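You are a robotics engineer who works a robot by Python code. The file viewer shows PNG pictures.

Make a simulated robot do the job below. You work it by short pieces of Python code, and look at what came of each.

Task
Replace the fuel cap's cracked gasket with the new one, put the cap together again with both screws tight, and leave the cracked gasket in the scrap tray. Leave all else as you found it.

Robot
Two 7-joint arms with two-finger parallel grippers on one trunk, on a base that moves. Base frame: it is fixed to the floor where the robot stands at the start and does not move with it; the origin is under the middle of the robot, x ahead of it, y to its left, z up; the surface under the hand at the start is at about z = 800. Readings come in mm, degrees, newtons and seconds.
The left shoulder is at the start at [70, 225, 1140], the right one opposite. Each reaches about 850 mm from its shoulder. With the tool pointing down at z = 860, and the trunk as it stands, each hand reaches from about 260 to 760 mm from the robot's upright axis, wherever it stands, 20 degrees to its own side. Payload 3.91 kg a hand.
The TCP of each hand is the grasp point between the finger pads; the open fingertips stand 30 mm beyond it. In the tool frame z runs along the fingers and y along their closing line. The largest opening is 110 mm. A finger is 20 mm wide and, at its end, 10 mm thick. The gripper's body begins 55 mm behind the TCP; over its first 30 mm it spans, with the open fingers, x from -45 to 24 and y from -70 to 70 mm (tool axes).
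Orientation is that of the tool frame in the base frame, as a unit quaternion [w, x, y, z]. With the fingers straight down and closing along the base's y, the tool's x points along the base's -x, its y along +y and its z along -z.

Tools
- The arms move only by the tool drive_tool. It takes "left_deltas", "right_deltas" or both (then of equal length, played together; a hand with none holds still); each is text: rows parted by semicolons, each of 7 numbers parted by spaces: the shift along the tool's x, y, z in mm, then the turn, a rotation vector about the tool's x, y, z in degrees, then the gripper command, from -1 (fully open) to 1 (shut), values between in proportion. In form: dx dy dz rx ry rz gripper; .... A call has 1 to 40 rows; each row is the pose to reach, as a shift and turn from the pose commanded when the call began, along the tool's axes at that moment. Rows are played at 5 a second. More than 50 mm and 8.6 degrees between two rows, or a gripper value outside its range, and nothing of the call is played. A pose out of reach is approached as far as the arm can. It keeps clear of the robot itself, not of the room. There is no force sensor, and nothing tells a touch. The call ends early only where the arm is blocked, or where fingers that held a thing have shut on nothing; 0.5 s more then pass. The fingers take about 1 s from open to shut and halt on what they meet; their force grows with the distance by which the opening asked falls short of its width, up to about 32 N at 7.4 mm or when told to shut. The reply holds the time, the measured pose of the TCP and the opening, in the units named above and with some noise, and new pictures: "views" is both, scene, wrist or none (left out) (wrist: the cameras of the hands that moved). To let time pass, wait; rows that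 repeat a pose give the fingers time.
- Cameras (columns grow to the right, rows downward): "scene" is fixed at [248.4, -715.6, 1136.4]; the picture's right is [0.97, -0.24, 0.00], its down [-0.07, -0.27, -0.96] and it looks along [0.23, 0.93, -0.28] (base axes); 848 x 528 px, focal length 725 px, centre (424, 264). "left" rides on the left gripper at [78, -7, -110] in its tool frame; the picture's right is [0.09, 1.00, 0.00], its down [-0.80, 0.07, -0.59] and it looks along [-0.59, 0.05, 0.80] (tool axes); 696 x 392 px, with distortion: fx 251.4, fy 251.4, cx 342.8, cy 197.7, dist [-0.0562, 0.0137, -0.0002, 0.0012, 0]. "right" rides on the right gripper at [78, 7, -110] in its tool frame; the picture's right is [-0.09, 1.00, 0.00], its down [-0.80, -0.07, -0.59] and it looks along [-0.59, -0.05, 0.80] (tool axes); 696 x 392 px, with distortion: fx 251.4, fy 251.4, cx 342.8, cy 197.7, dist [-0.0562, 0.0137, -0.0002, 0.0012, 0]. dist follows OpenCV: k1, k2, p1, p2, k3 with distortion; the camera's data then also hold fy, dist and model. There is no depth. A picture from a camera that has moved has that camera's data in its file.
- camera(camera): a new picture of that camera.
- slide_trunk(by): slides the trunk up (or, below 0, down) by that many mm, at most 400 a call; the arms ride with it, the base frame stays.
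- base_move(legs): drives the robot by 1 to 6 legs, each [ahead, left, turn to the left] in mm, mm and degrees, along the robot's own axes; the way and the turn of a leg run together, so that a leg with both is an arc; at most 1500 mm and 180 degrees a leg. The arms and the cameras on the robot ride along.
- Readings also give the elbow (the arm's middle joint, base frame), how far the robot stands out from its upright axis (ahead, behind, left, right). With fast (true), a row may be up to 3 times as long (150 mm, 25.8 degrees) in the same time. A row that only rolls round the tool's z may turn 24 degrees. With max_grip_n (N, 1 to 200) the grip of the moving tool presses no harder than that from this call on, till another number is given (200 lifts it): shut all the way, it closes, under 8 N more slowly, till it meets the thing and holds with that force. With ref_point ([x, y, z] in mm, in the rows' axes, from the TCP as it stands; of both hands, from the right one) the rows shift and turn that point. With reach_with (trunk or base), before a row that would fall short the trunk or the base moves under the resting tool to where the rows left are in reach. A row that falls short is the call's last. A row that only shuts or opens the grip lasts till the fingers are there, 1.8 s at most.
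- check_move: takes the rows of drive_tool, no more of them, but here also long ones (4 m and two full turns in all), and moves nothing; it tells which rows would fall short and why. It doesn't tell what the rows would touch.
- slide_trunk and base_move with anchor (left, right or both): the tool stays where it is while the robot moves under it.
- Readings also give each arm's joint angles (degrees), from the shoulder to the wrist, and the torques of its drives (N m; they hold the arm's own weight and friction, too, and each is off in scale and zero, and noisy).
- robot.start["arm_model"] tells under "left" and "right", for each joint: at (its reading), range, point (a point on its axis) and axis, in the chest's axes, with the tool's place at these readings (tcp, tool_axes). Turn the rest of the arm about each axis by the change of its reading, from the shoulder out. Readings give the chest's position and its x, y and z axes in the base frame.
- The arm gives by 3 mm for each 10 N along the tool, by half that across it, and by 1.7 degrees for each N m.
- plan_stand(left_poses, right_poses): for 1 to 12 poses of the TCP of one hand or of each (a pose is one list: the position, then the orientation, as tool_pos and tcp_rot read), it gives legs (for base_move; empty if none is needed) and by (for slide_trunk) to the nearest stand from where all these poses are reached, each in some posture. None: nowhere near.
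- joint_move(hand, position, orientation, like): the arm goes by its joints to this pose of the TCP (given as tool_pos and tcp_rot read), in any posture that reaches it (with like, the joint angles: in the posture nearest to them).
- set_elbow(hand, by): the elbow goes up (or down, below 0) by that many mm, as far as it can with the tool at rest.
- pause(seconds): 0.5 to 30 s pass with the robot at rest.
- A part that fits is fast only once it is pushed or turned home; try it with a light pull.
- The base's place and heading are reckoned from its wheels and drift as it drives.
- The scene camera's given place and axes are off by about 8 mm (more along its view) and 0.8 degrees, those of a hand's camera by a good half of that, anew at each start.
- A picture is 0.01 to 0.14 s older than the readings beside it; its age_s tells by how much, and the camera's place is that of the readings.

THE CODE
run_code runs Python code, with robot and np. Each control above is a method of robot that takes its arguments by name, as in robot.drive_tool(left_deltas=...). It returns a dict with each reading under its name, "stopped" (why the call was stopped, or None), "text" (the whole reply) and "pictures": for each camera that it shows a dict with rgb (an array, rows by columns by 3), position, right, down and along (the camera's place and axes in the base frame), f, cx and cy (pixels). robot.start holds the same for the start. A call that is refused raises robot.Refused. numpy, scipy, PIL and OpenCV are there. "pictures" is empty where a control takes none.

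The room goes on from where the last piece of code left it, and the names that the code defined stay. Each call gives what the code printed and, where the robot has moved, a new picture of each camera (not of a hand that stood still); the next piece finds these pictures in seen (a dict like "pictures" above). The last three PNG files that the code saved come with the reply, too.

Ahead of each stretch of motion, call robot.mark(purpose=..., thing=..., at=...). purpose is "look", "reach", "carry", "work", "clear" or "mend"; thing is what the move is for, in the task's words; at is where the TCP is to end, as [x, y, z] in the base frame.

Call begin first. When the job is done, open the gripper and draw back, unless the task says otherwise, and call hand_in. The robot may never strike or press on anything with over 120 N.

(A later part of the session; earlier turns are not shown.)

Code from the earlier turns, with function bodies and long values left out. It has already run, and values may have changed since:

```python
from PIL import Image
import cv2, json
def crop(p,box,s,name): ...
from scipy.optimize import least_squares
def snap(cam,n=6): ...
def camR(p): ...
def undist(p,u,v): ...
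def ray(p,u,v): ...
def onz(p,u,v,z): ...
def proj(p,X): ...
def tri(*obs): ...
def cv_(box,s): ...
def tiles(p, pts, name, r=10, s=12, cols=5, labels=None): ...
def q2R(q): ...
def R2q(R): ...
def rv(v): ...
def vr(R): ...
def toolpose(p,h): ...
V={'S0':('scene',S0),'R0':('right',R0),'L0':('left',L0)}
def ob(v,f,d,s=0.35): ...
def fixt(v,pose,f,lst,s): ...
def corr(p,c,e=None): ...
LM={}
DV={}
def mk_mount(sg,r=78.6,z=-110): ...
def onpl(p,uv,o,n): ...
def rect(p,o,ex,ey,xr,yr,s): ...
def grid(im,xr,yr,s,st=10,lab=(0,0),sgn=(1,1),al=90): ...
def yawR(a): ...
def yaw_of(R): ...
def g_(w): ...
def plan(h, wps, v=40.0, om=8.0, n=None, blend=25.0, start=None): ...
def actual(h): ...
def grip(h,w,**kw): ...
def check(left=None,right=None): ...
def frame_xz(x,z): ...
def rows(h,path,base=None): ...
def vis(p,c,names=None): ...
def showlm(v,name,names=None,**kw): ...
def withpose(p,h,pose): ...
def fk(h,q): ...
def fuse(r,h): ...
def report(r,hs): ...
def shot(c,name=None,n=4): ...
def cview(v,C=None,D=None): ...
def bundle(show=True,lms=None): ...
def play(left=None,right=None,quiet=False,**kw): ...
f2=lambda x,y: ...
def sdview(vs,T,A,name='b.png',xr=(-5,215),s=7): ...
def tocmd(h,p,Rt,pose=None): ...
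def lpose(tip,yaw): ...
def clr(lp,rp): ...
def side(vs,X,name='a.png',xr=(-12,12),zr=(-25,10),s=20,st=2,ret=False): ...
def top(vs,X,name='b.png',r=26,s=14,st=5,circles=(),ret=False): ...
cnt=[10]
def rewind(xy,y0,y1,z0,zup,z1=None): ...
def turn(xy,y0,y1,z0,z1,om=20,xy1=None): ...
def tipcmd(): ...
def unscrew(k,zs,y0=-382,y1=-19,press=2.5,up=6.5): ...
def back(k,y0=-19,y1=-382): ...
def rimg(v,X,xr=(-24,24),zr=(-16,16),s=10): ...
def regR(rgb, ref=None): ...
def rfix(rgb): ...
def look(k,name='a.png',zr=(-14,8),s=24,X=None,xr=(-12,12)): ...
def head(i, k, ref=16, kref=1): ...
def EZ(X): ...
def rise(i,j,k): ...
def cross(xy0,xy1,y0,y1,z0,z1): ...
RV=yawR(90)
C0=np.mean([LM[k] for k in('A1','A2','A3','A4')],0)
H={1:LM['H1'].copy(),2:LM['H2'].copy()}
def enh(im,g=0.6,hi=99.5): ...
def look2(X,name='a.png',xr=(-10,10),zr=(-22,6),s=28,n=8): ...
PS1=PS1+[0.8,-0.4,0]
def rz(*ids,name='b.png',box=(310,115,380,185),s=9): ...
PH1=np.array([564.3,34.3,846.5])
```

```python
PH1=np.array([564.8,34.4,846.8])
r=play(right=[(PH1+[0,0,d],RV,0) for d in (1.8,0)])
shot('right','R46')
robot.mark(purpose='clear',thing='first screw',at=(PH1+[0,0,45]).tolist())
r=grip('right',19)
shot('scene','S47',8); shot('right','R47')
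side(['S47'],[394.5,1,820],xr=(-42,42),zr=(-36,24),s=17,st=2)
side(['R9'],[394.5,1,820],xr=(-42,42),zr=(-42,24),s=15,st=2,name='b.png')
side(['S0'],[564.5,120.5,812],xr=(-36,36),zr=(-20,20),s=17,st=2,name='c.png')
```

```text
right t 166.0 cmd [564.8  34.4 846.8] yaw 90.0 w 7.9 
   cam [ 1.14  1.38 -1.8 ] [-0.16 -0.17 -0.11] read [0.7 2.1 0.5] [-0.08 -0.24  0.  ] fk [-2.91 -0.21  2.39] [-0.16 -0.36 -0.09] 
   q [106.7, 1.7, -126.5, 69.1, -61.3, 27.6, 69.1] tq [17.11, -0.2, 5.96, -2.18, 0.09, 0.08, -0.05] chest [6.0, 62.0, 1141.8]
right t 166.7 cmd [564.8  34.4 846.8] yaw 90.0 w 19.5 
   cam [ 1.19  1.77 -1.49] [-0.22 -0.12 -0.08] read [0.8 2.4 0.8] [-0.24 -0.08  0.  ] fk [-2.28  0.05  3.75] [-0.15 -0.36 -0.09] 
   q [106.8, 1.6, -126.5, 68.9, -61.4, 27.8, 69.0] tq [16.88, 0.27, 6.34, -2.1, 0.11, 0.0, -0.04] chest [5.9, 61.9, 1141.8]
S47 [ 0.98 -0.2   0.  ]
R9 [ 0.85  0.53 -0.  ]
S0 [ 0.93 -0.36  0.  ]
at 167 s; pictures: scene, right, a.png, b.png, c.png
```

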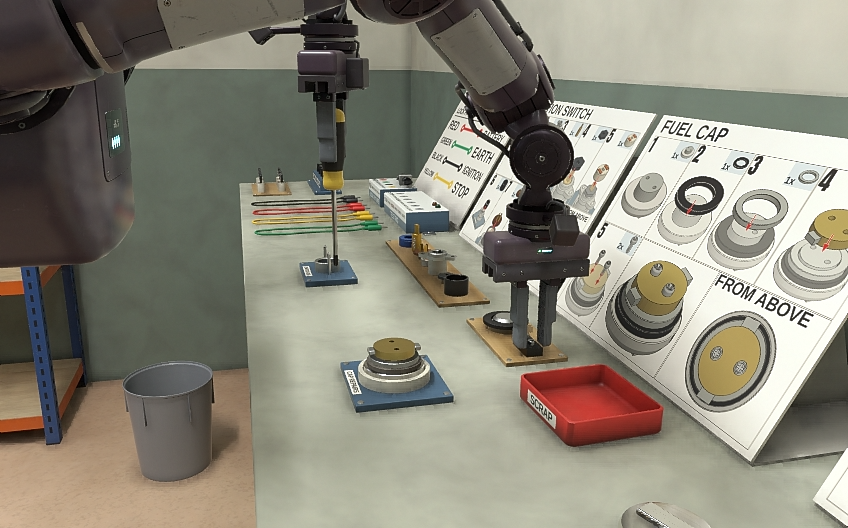

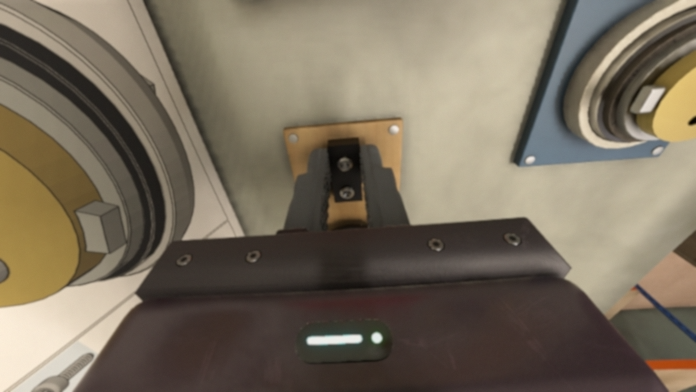

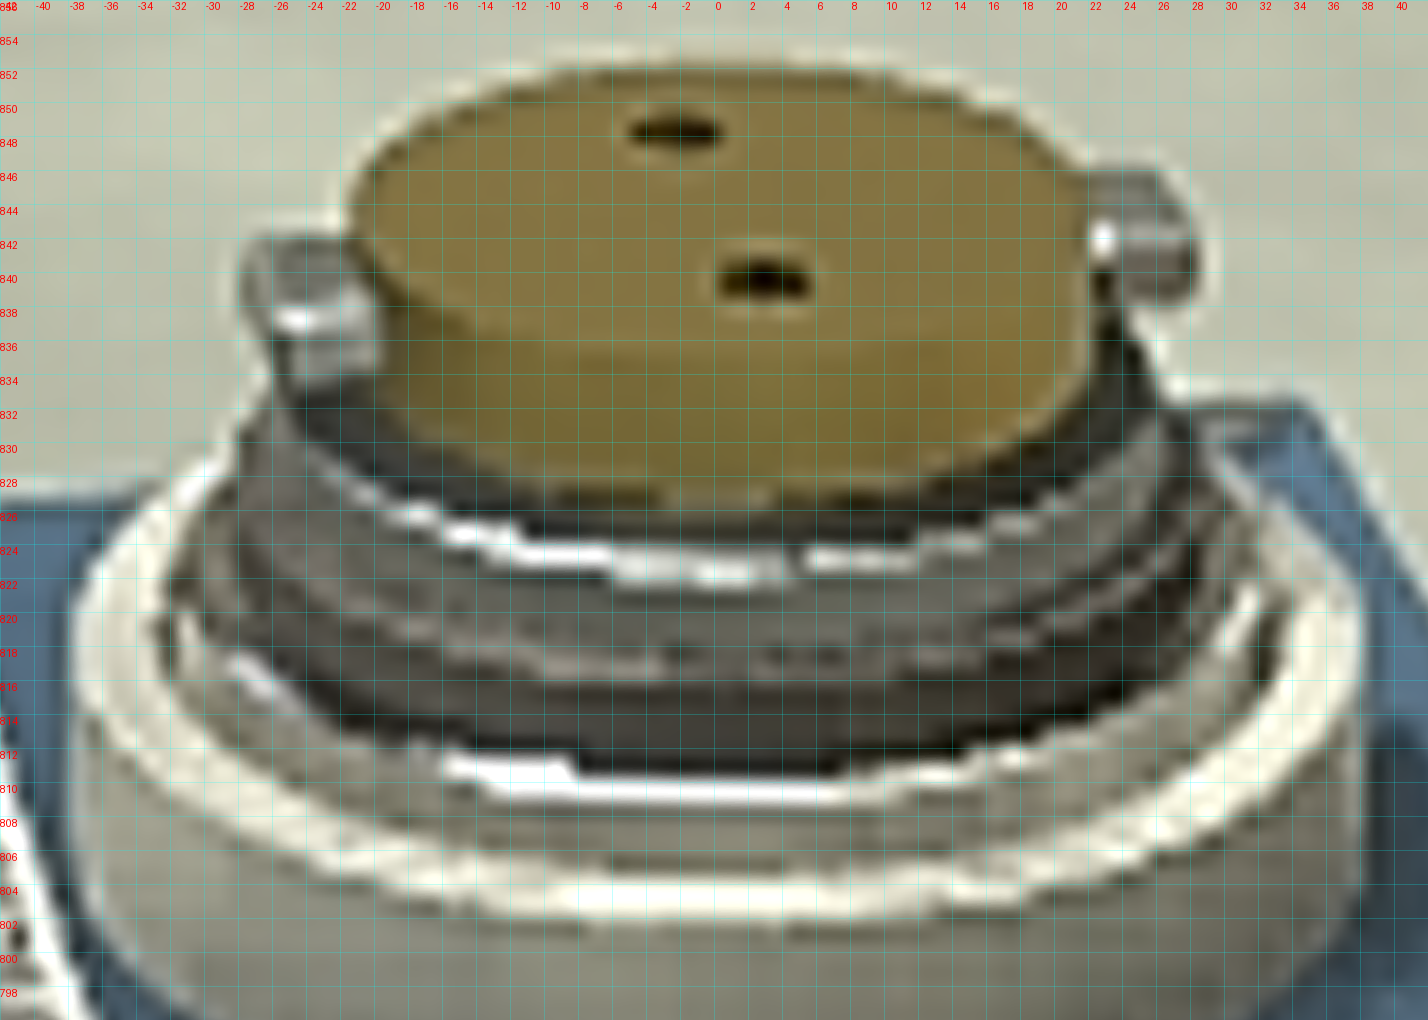

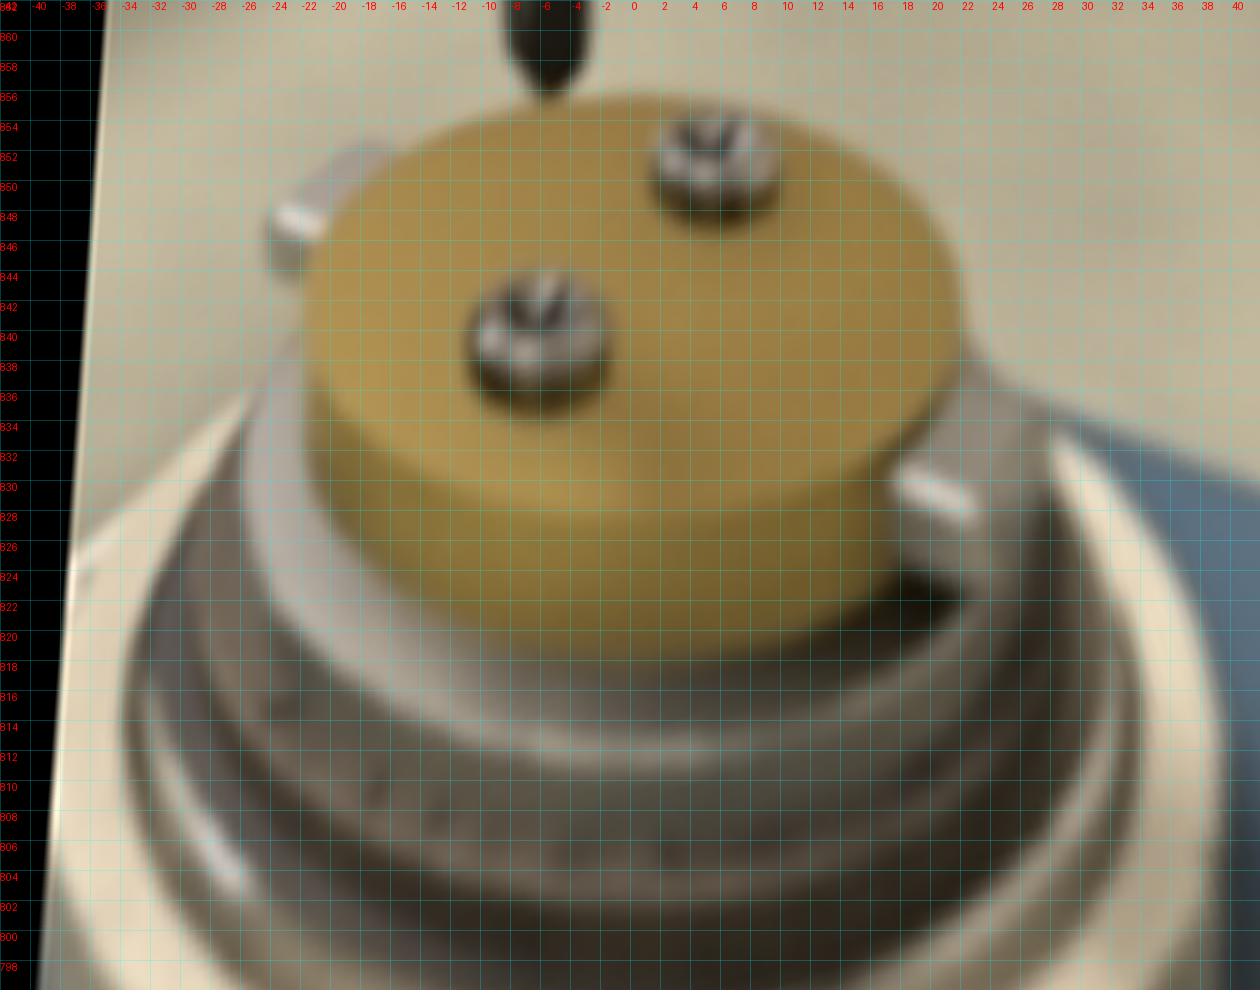

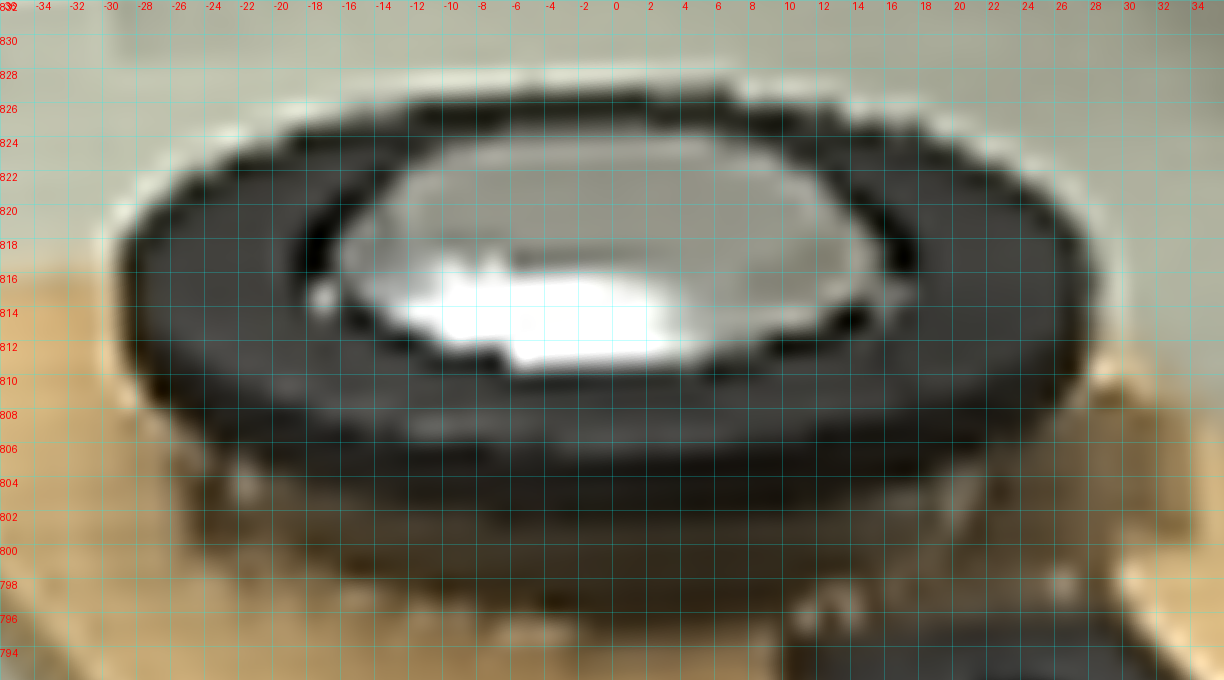

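```python
RB=yawR(92); PB=np.array([395.7,0.6,867.8])
robot.mark(purpose='reach',thing='brass plate of the fuel cap',at=PB.tolist())
r=play(right=plan('right',[(PH1+[0,0,50],RV,24),(PB+[6,1,34],RB,68),(PB+[0,0,16],RB,68)],v=28,blend=12)+[(PB+[0,0,d],RB,68) for d in (10,5,1.5,0)])
def lookc(z,X=None,circ=(),name='a.png',zr=(-30,14)):
    cnt[0]+=1; i=cnt[0]; shot('right','R%d'%i,6); shot('scene','S%d'%i,6); print('view',i)
    X=C0 if X is None else X
    top(['R%d'%i],[X[0],X[1],z],r=45,s=11,circles=circ,name='b.png')
    side(['S%d'%i],[X[0],X[1],round(z/2)*2-10],xr=(-50,50),zr=zr,s=13,name=name)
lookc(843.8,circ=[(0,0,21.8),(-.3,11,2.7),(.3,-11,2.7)])
```

```text
right t 170.1 cmd [395.7   0.6 867.8] yaw 92.0 w 67.5 
   cam [-0.07 -0.98 -1.12] [-0.04 -0.39 -0.05] read [-1.3 -0.2 -0.3] [ 0.01 -0.32  0.11] fk [-4.61 -0.    0.97] [-0.04 -0.48 -0.03] 
   q [115.9, 20.9, -119.4, 116.0, -62.2, 13.0, 90.0] tq [12.74, 0.13, 7.43, -0.21, 0.02, 0.13, -0.1] chest [3.8, 63.1, 1139.7]
view 59
S59 [ 0.98 -0.2   0.  ]
at 170 s; pictures: scene, right, b.png, a.png
```

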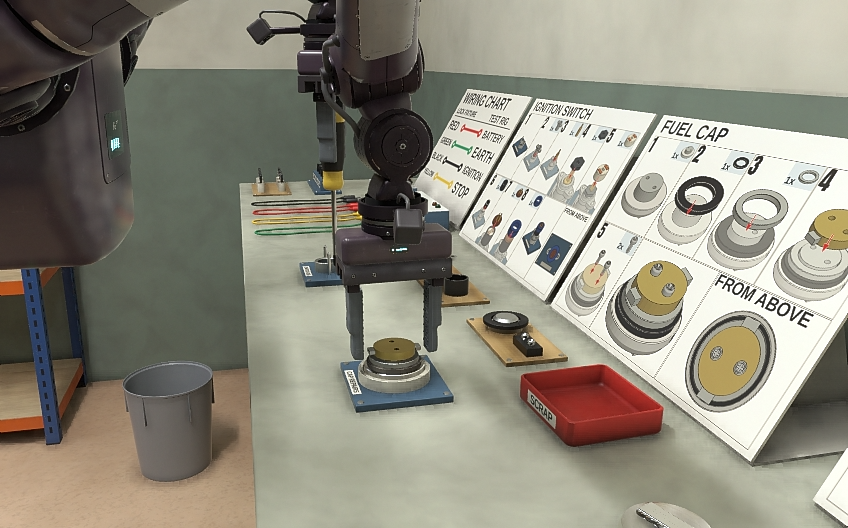

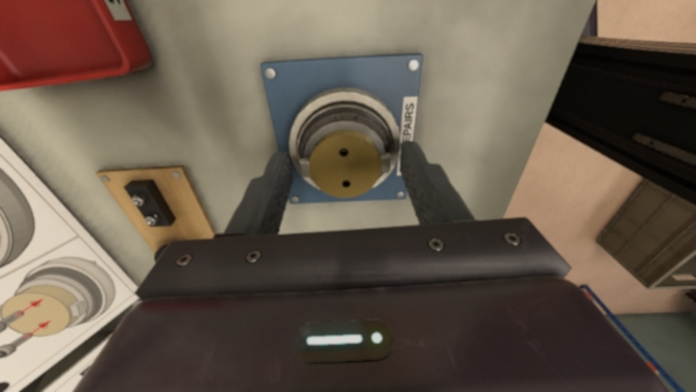

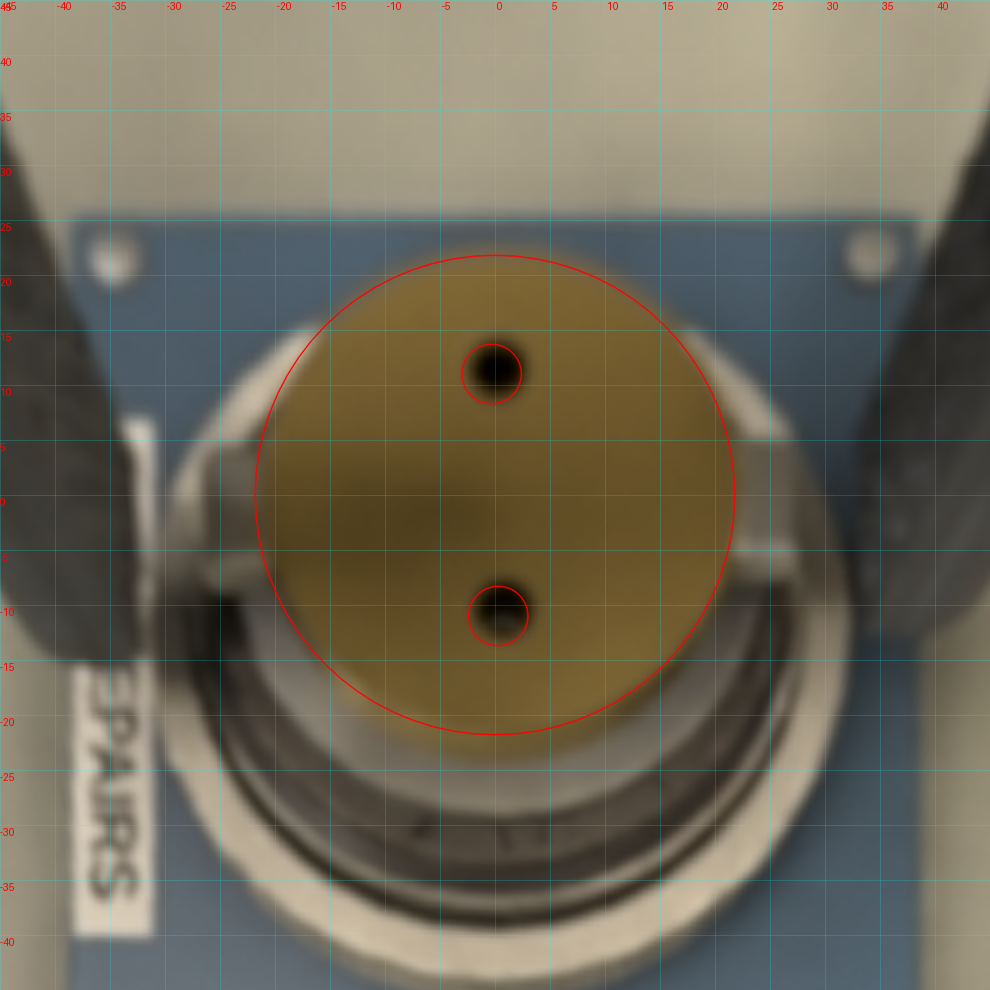

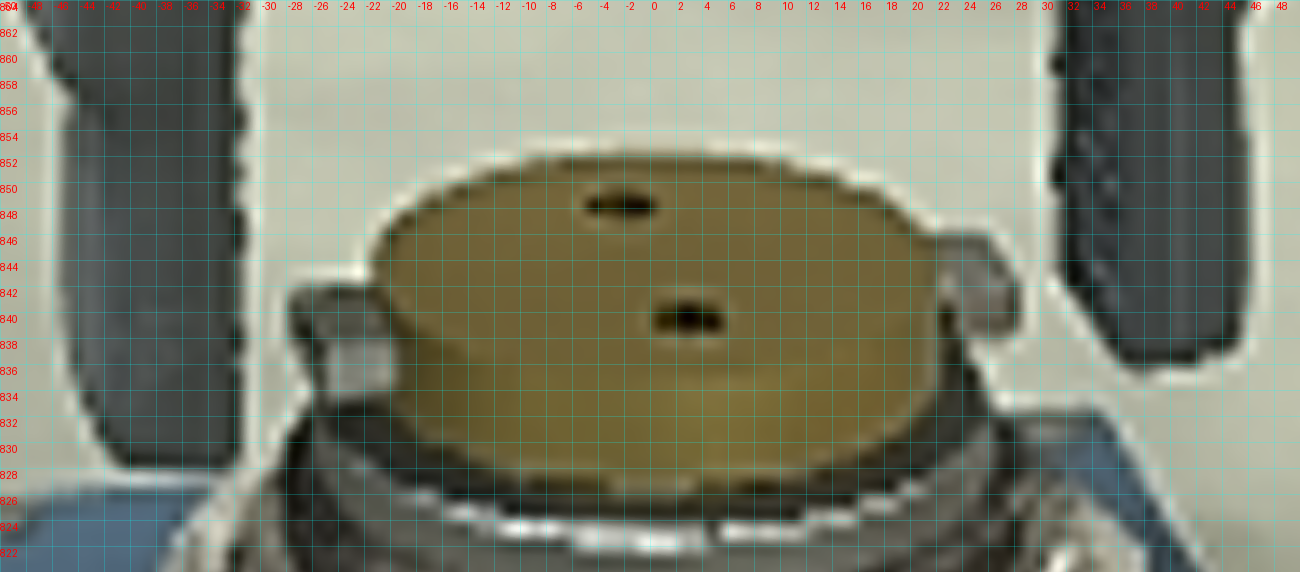

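```python
PB=PB+[0,0.3,1.1]
r=play(right=[(PB,RB,62),(PB,RB,0)],max_grip_n=20)
shot('right','R60',6); shot('scene','S60',6); cnt[0]=60
PBT=np.array([440,-103,PB[2]-35.0])
if 50<r['right_width']<57:
    robot.mark(purpose='carry',thing='brass plate of the fuel cap',at=PBT.tolist())
    r=play(right=plan('right',[(PB+[0,0,14],RB,0)],v=5))
    lookc(843.8,zr=(-36,24))
```

```text
right t 171.2 cmd [395.7   0.9 868.9] yaw 92.0 w 55.3 
   cam [ 0.68 -0.53 -1.07] [-0.06 -0.15 -0.13] read [-0.6 -0.7 -1.1] [-0.16 -0.16 -0.06] fk [-3.95 -0.03  1.69] [-0.03 -0.35  0.04] 
   q [116.0, 20.9, -119.2, 115.8, -62.4, 13.4, 89.8] tq [11.85, -0.49, 6.99, -0.06, 0.27, 0.0, -0.02] chest [3.8, 62.9, 1139.8]
right t 172.7 cmd [395.7   0.9 882.9] yaw 92.0 w 55.3 
   cam [-1.34 -0.14 -1.29] [-0.07 -0.06 -0.03] read [-0.2 -1.1 -0.7] [-0.16 -0.16 -0.06] fk [-5.43  0.04  1.31] [-0.09 -0.41  0.03] 
   q [117.5, 21.5, -117.9, 116.6, -63.6, 15.0, 90.2] tq [12.8, 0.31, 7.42, -0.63, 0.05, 0.12, -0.08] chest [3.9, 62.9, 1139.8]
view 61
S61 [ 0.98 -0.2   0.  ]
at 173 s; pictures: scene, right, b.png, a.png
```

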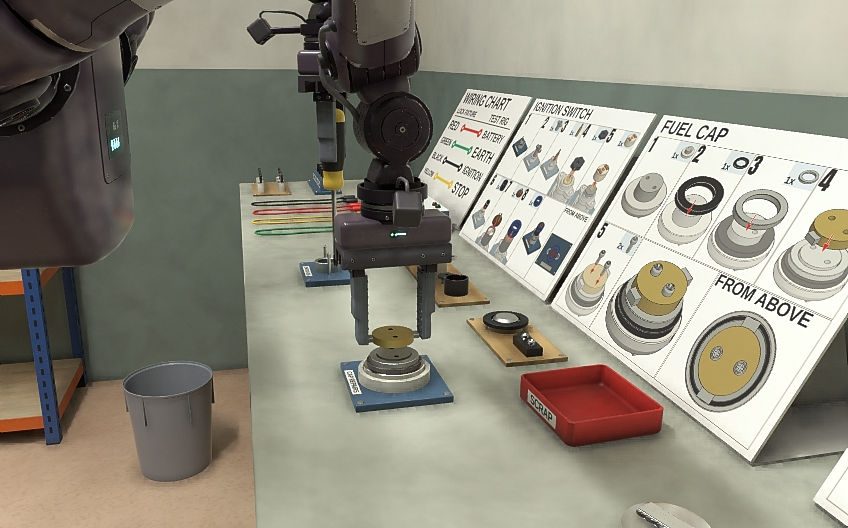

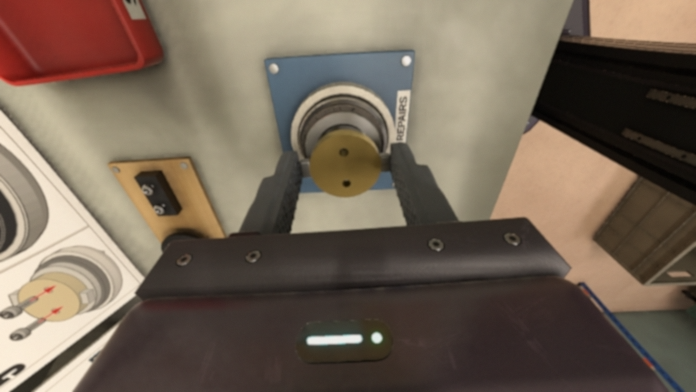

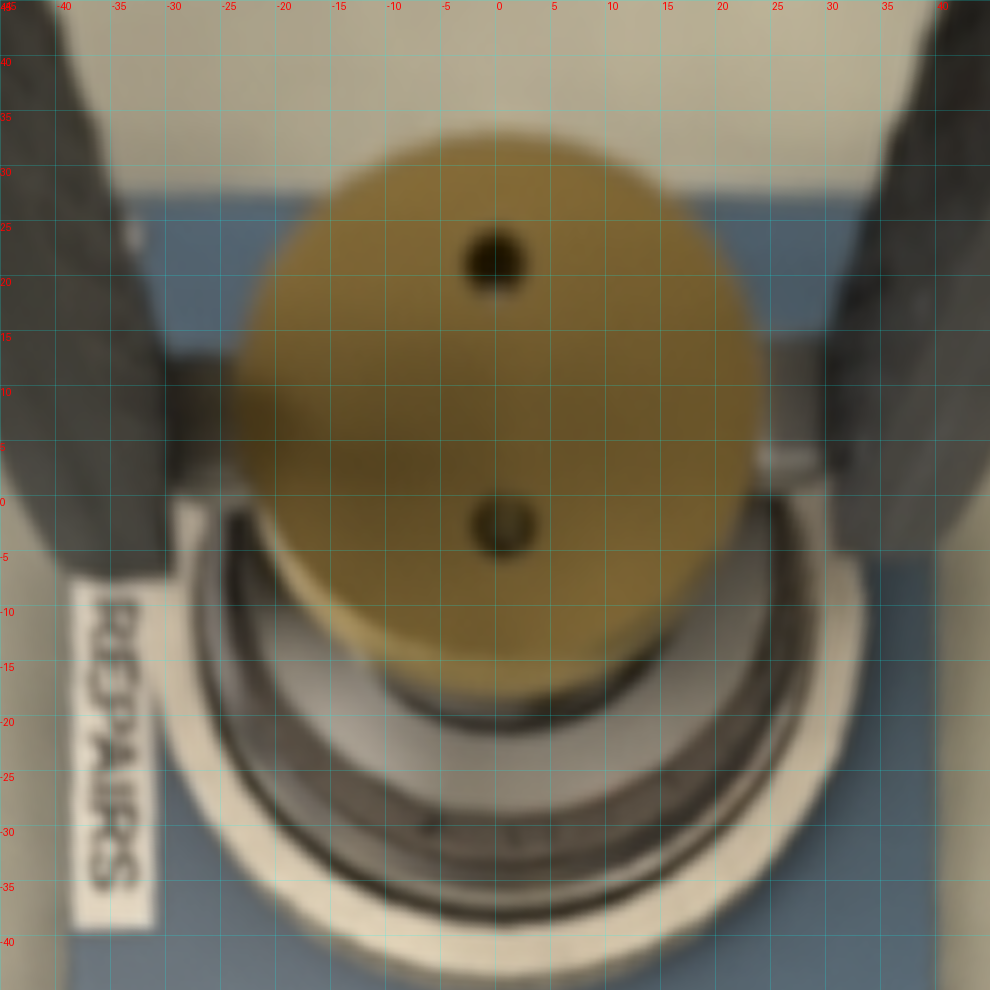

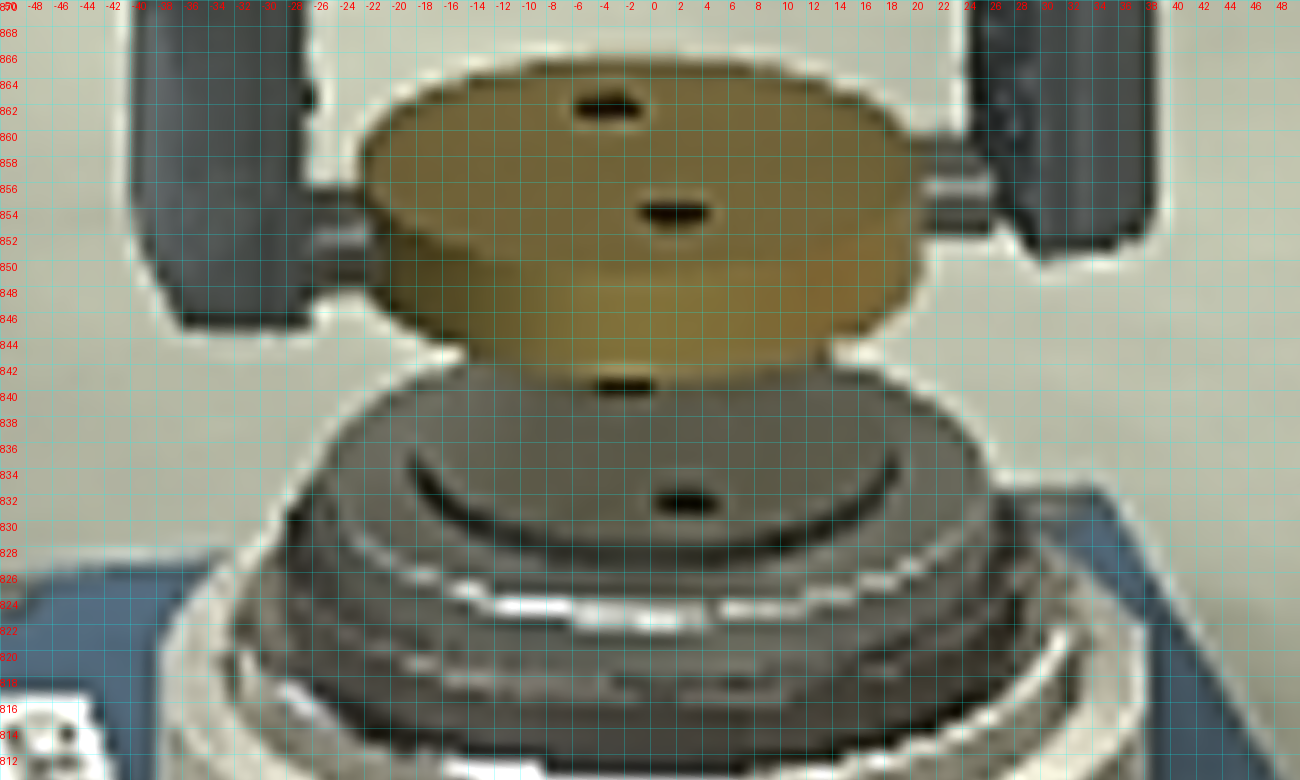

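```python
PBT=np.array([440,-103,833.0])
r=play(right=plan('right',[(PBT+[0,0,50],RB,0),(PBT+[0,0,10],RB,0)],v=25,blend=18)+[(PBT+[0,0,d],RB,0) for d in (5.5,2,0)])
lookc(807.8,X=PBT,circ=[(0,0,21.8)],zr=(-30,14))
```

```text
right t 175.2 cmd [ 440. -103.  833.] yaw 92.0 w 55.3 
   cam [ 0.01 -0.26 -2.01] [-0.08 -0.05  0.01] read [ 0.4 -0.7 -1.3] [-0.16 -0.16 -0.06] fk [-3.26 -0.32  1.01] [ 0.05 -0.26  0.05] 
   q [112.4, 35.8, -126.8, 111.3, -62.0, 8.5, 69.6] tq [12.86, -2.63, 7.81, 0.11, 0.17, -0.08, -0.01] chest [5.1, 61.7, 1141.3]
view 62
S62 [ 0.95 -0.3   0.  ]
at 175 s; pictures: scene, right, b.png, a.png
```

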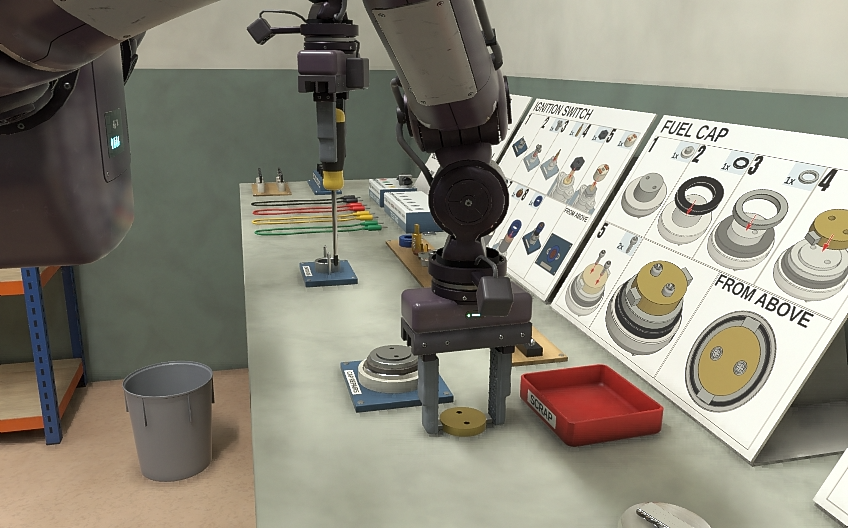

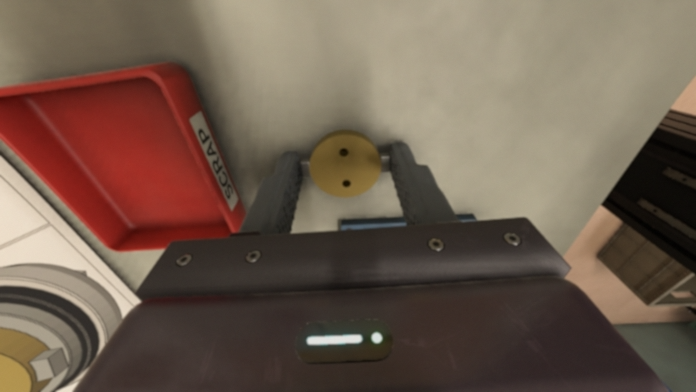

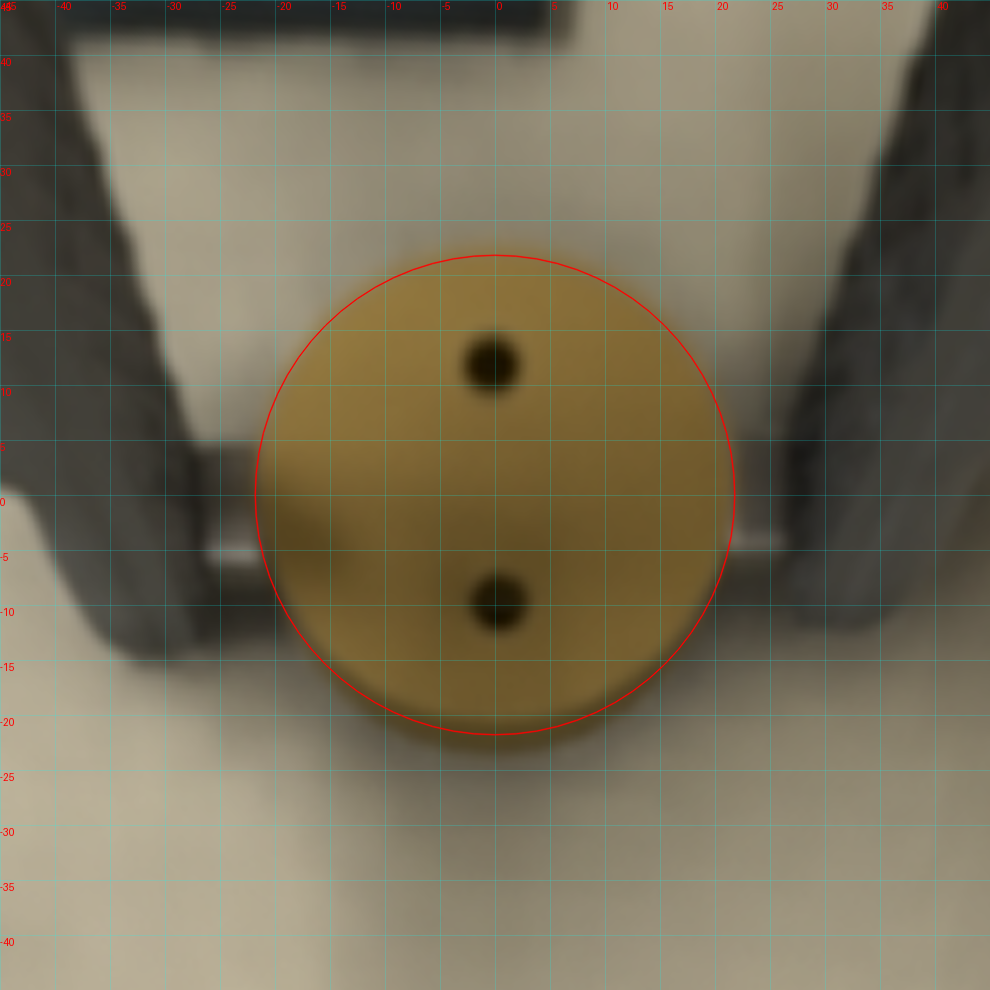

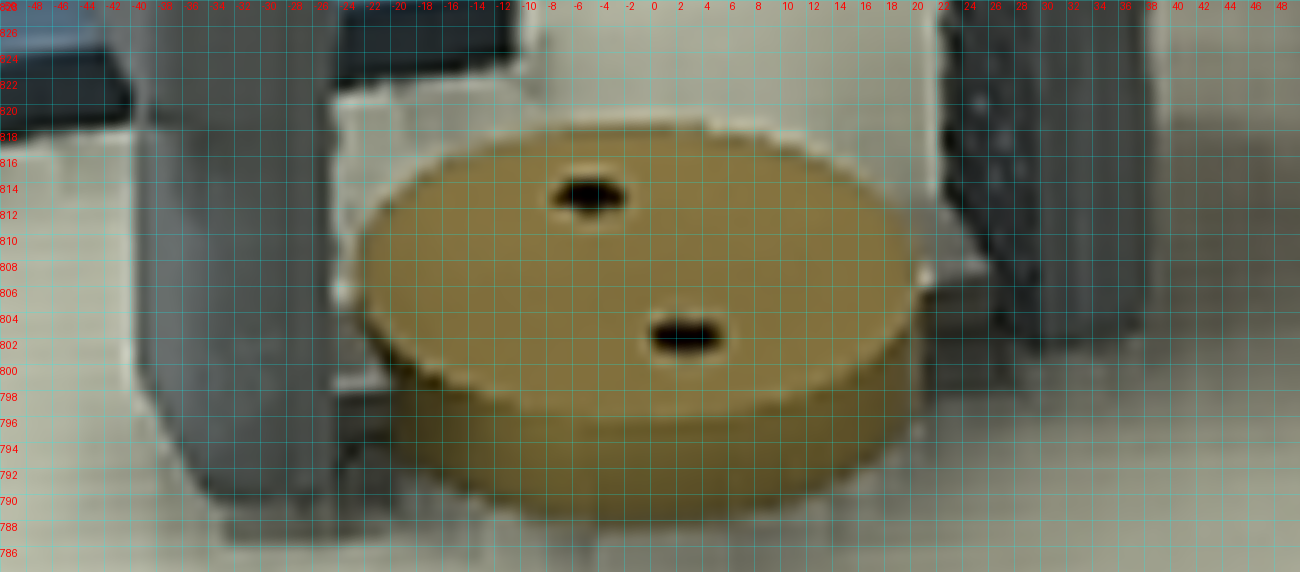

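```python
robot.mark(purpose='clear',thing='brass plate of the fuel cap',at=(PBT+[0,0,50]).tolist())
r=grip('right',66,quiet=True); shot('right','R63',6); shot('scene','S63',6); cnt[0]=63
PR=np.array([395.5,1.0,861.5])
robot.mark(purpose='reach',thing='steel ring of the fuel cap',at=PR.tolist())
r=play(right=plan('right',[(PBT+[0,0,52],RB,66),(PR+[0,0,24],RV,66),(PR+[0,0,10],RV,66)],v=25,blend=16)+[(PR+[0,0,d],RV,66) for d in (5,1.5,0)])
lookc(833.7,circ=[(0,0,26),(0,0,18.5)],zr=(-26,14))
Image.fromarray(np.hstack([top(['R64'],[C0[0],C0[1],835.8],r=24,s=14,circles=[(0,0,17.5),(-.3,11,2.4),(.3,-11,2.4)],ret=True),top(['R63'],[*PBT[:2],807],r=24,s=14,circles=[(0,0,21.8)],ret=True)])).save('c.png')
```

```text
right t 178.5 cmd [395.5   1.  861.5] yaw 90.0 w 66.5 
   cam [-0.08 -0.2   0.31] [ 0.   -0.12 -0.03] read [0.7 0.6 0.7] [ 0.16 -0.16  0.  ] fk [-3.79 -1.83  2.9 ] [-0.   -0.33 -0.04] 
   q [112.3, 22.0, -116.7, 115.1, -65.2, 11.0, 90.6] tq [12.42, -0.04, 7.45, 0.07, 0.18, -0.06, -0.04] chest [3.9, 61.5, 1141.0]
view 64
S64 [ 0.98 -0.2   0.  ]
at 179 s; pictures: scene, right, b.png, a.png, c.png
```

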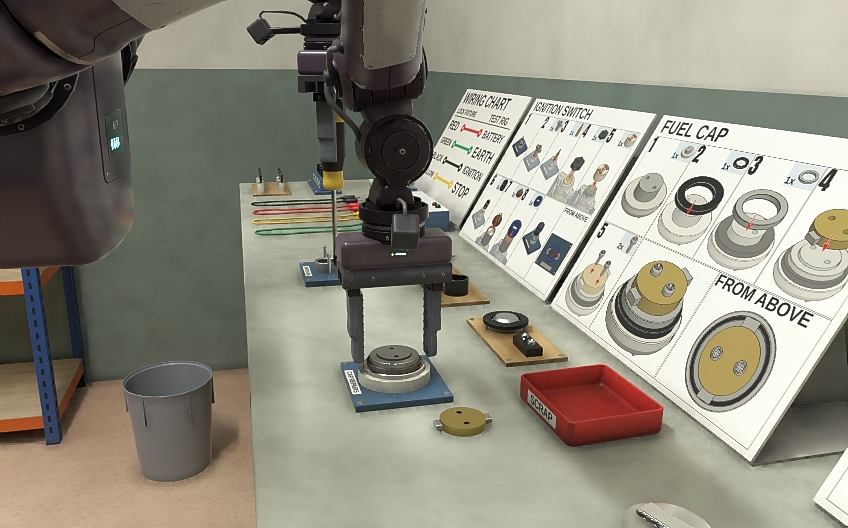

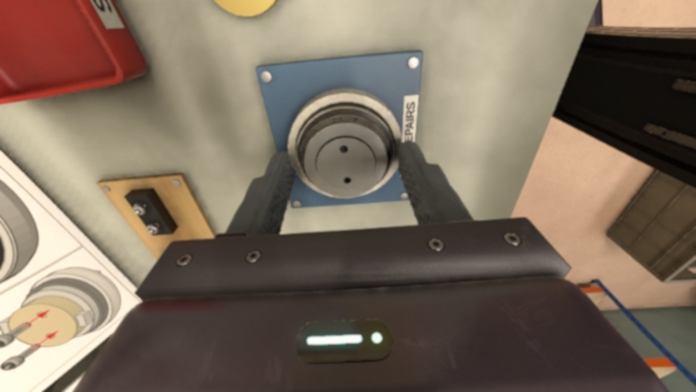

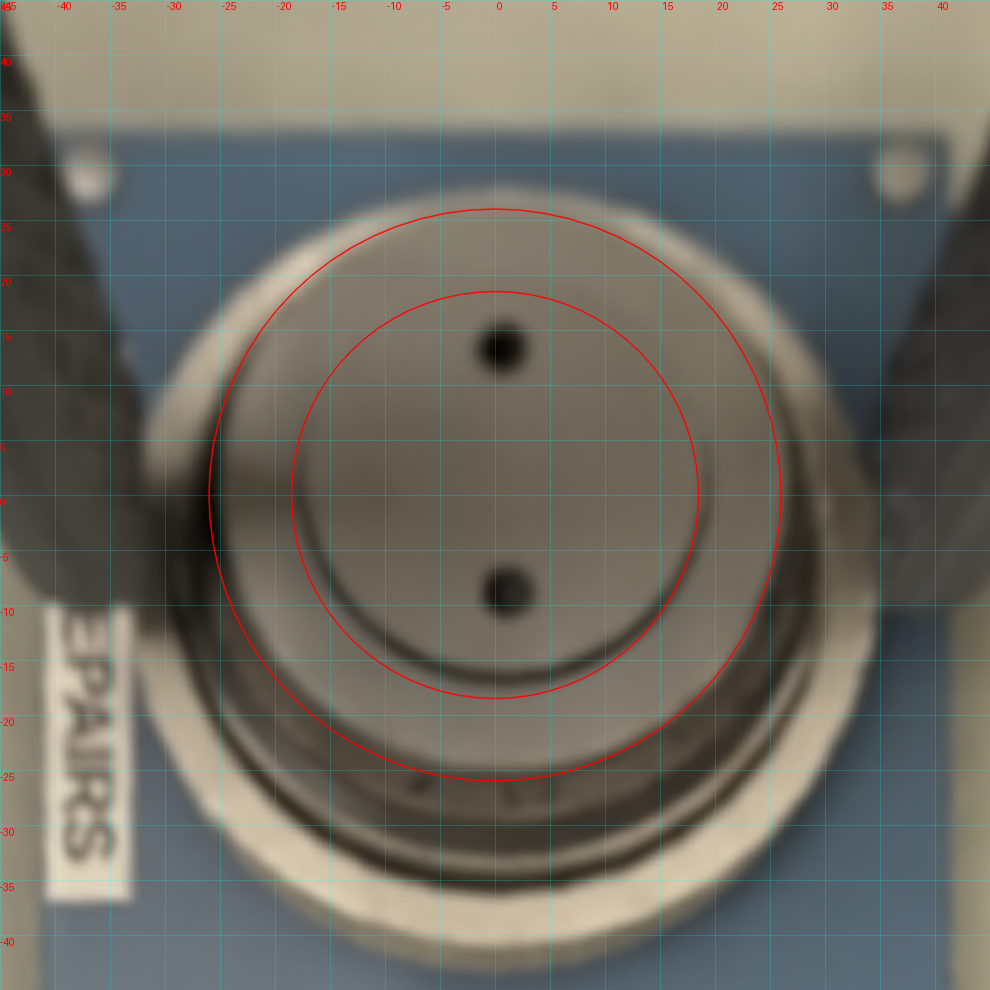

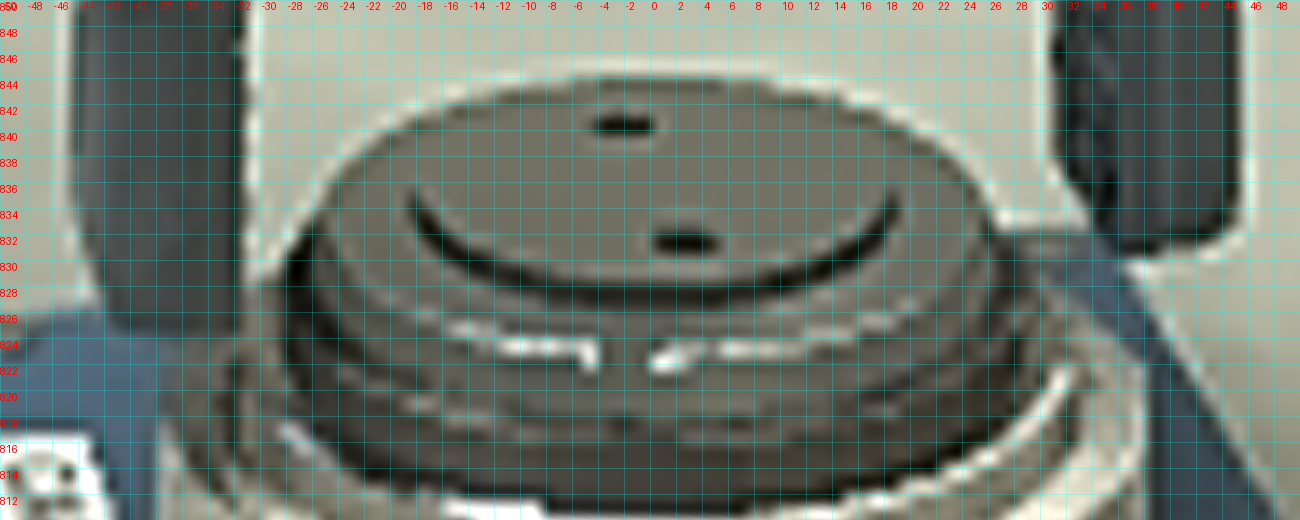

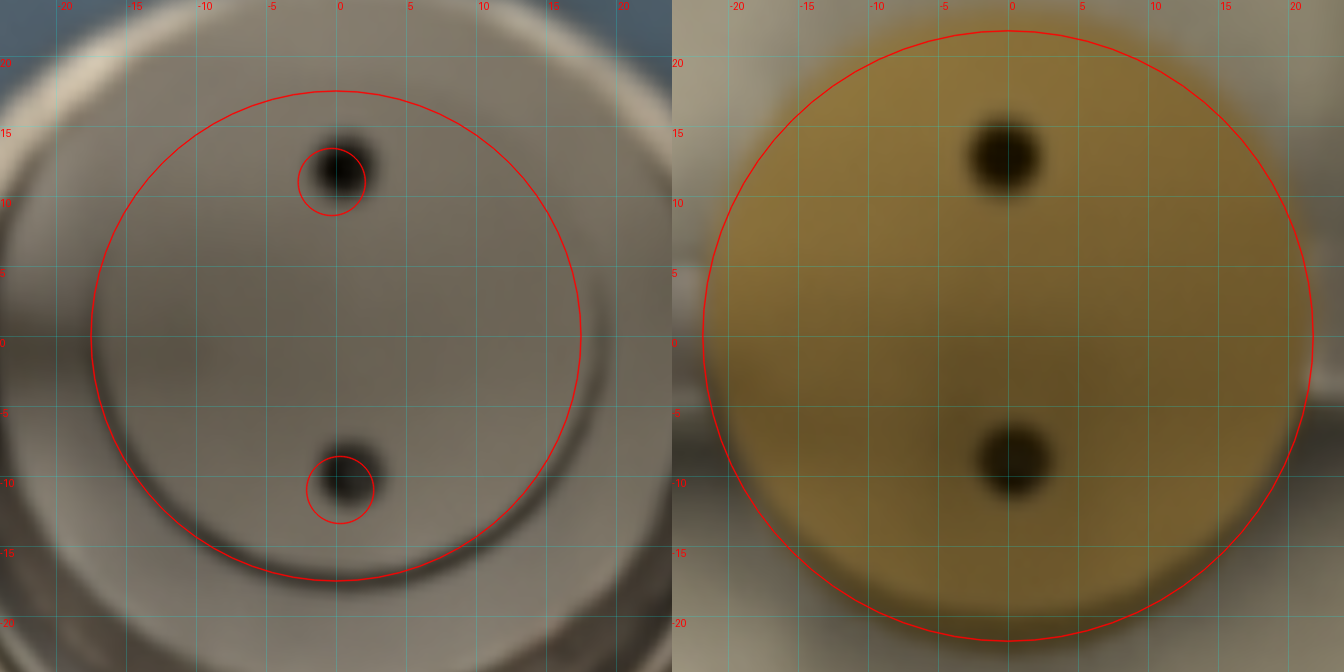

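```python
def blobA(c,X):
    for it in range(2):
        im=rect(c,X,[1,0,0],[0,1,0],(-4.6,4.6),(-4.6,4.6),8).astype(float)
        f=(im[...,0]-im[...,2])/(im.sum(2)+1)
        g=np.arange(f.shape[0])/8-4.6+1/16; xx,yy=np.meshgrid(g,g); rr=np.hypot(xx,yy)
        ring=f[(rr>4.0)&(rr<4.6)]; bg=np.median(ring); fg=np.median(f[rr<1.5])
        if fg-bg<0.04 or bg>-0.02: return None
        lin=im[...,0]-im[...,2]; w=((f-bg)/(fg-bg)>0.6)&(rr<4.6)
        X=X+[xx[w].mean(),yy[w].mean(),0]
    area=w.sum()/64
    if not 24<area<50 or (((ring-bg)/(fg-bg))>0.6).mean()>0.03: return None
    return proj(c,X),area
def pnp(v,verbose=True):
    h,p=V[v]; DV.pop(v,None); c=cview(v); ob_={}
    for n in ('A1','A2','A3','A4'):
        b=blobA(c,LM[n].copy())
        if b is not None: ob_[n]=b[0]
    def res(d):
        q=cview(v,None,{v:d}); return np.r_[np.concatenate([(proj(q,LM[n])-uv)/.2 for n,uv in ob_.items()]),d/[.8,.8,.7,.08,.08,.08]]
    s=least_squares(res,np.zeros(6)); DV[v]=s.x; t,R=cview(v)['pose']
    if verbose: print(v,list(ob_),'d',s.x,'cost %.1f'%s.cost,'tcp',t,'tips',t+30*R[:,2],'yaw %.2f'%yaw_of(R))
    return t,R
def hole(c,X,r=4.2):
    X=np.array(X,float)
    for it in range(3):
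        im=rect(c,X,[1,0,0],[0,1,0],(-r,r),(-r,r),8).astype(float).sum(2)
        g=np.arange(im.shape[0])/8-r+1/16; xx,yy=np.meshgrid(g,g); rr=np.hypot(xx,yy)
        bg=np.median(im[(rr>r-.7)&(rr<r)]); fg=np.percentile(im[rr<1.8],75); w=np.clip((bg-im)/(bg-fg)*2-.5,0,1)*(rr<r)
        X=X+[(xx*w).sum()/w.sum(),(yy*w).sum()/w.sum(),0]
    return X
d40=DV['R40'].copy()
for v in ('R40','R42','R45','R54','R59','R60','R61','R64'): pnp(v)
for v,z in (('R59',843.8),('R60',843.8),('R64',835.8)): print(v,[hole(cview(v),[394.6,y,z]) for y in (-10,12)])
PR=PR+[0,0.5,-1.0]
r=play(right=[(PR,RV,60),(PR,RV,0)],max_grip_n=20)
lookc(833.7,circ=[(0,0,26),(0,0,18.5)],zr=(-26,14),name='c.png'); pnp('R%d'%cnt[0])
if 49<r['right_width']<54:
    robot.mark(purpose='carry',thing='steel ring of the fuel cap',at=[352,-103,831])
    r=play(right=plan('right',[(PR+[0,0,16],RV,0)],v=5))
    lookc(849.7,circ=[(0,0,26),(0,0,18.5)],zr=(-26,28)); pnp('R%d'%cnt[0])
```

```text
R40 ['A1', 'A3'] d [-0.   -0.02  0.18 -0.   -0.    0.01] cost 0.1 tcp [394.06  12.4  890.88] tips [393.96  12.45 860.88] yaw 89.85
R42 ['A1', 'A3'] d [-0.27  0.09 -0.18  0.    0.01 -0.02] cost 0.2 tcp [393.87  10.98 876.48] tips [393.91  10.9  846.48] yaw 89.93
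R45 ['A3'] d [-0.86  0.04 -0.17  0.    0.01 -0.01] cost 0.6 tcp [395.68  -9.79 875.1 ] tips [395.59  -9.8  845.1 ] yaw 89.91
R54 ['A1', 'A3'] d [ 0.47 -0.3   0.41 -0.01 -0.01  0.02] cost 0.6 tcp [394.13  -9.52 876.38] tips [394.13  -9.6  846.38] yaw 89.94
R59 ['A1', 'A3'] d [-0.35  0.12 -0.09  0.    0.01 -0.04] cost 0.4 tcp [394.66   0.13 867.  ] tips [394.85   0.12 837.  ] yaw 91.99
R60 ['A1', 'A3'] d [-0.16 -0.34  0.8  -0.01 -0.    0.04] cost 1.2 tcp [395.58  -0.05 868.62] tips [395.67  -0.12 838.62] yaw 91.94
R61 ['A3'] d [-1.03  0.43 -0.15  0.01  0.01 -0.01] cost 1.1 tcp [393.9    0.72 881.75] tips [393.95   0.66 851.75] yaw 91.95
R64 ['A1', 'A3'] d [-0.71 -0.57  0.06 -0.01  0.    0.04] cost 1.1 tcp [395.11   0.63 862.07] tips [395.18   0.67 832.07] yaw 90.03
R59 [array([394.91,  -9.13, 843.8 ]), array([394.46,  12.44, 843.8 ])]
R60 [array([395.73,  -8.64, 843.8 ]), array([395.17,  12.97, 843.8 ])]
R64 [array([394.82,  -9.33, 835.8 ]), array([394.39,  12.36, 835.8 ])]
right t 179.8 cmd [395.5   1.5 860.5] yaw 90.0 w 49.7 
   cam [-0.32 -1.01  0.54] [-0.11  0.04 -0.01] read [-0.6 -0.7  0.9] [0.08 0.08 0.16] fk [-4.26 -1.29  2.84] [-0.06 -0.06  0.07] 
   q [112.1, 21.7, -116.7, 114.8, -65.2, 11.2, 90.5] tq [13.13, 0.16, 7.47, -0.14, 0.1, -0.07, -0.07] chest [3.8, 61.4, 1141.0]
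view 65
S65 [ 0.98 -0.2   0.  ]
R65 ['A1', 'A3'] d [ 0.28  0.32  0.19  0.   -0.   -0.  ] cost 0.2 tcp [395.32   0.96 861.41] tips [395.29   0.95 831.41] yaw 90.07
right t 181.0 cmd [395.5   1.5 876.5] yaw 90.0 w 49.4 
   cam [-2.23 -1.18 -0.14] [-0.1   0.09  0.01] read [-1.3 -2.1 -0.6] [-0.08  0.08  0.16] fk [-5.01 -2.06  2.93] [-0.02 -0.24  0.08] 
   q [113.8, 22.6, -115.2, 115.8, -66.6, 12.9, 90.8] tq [12.29, -0.45, 7.65, -0.1, 0.05, 0.09, -0.07] chest [3.8, 61.4, 1141.0]
view 66
S66 [ 0.98 -0.2   0.  ]
R66 ['A1', 'A3'] d [ 0.18  0.43  0.55 -0.   -0.   -0.01] cost 0.6 tcp [393.92   0.29 876.68] tips [393.87   0.24 846.68] yaw 90.07
at 181 s; pictures: scene, right, c.png, b.png, a.png
```

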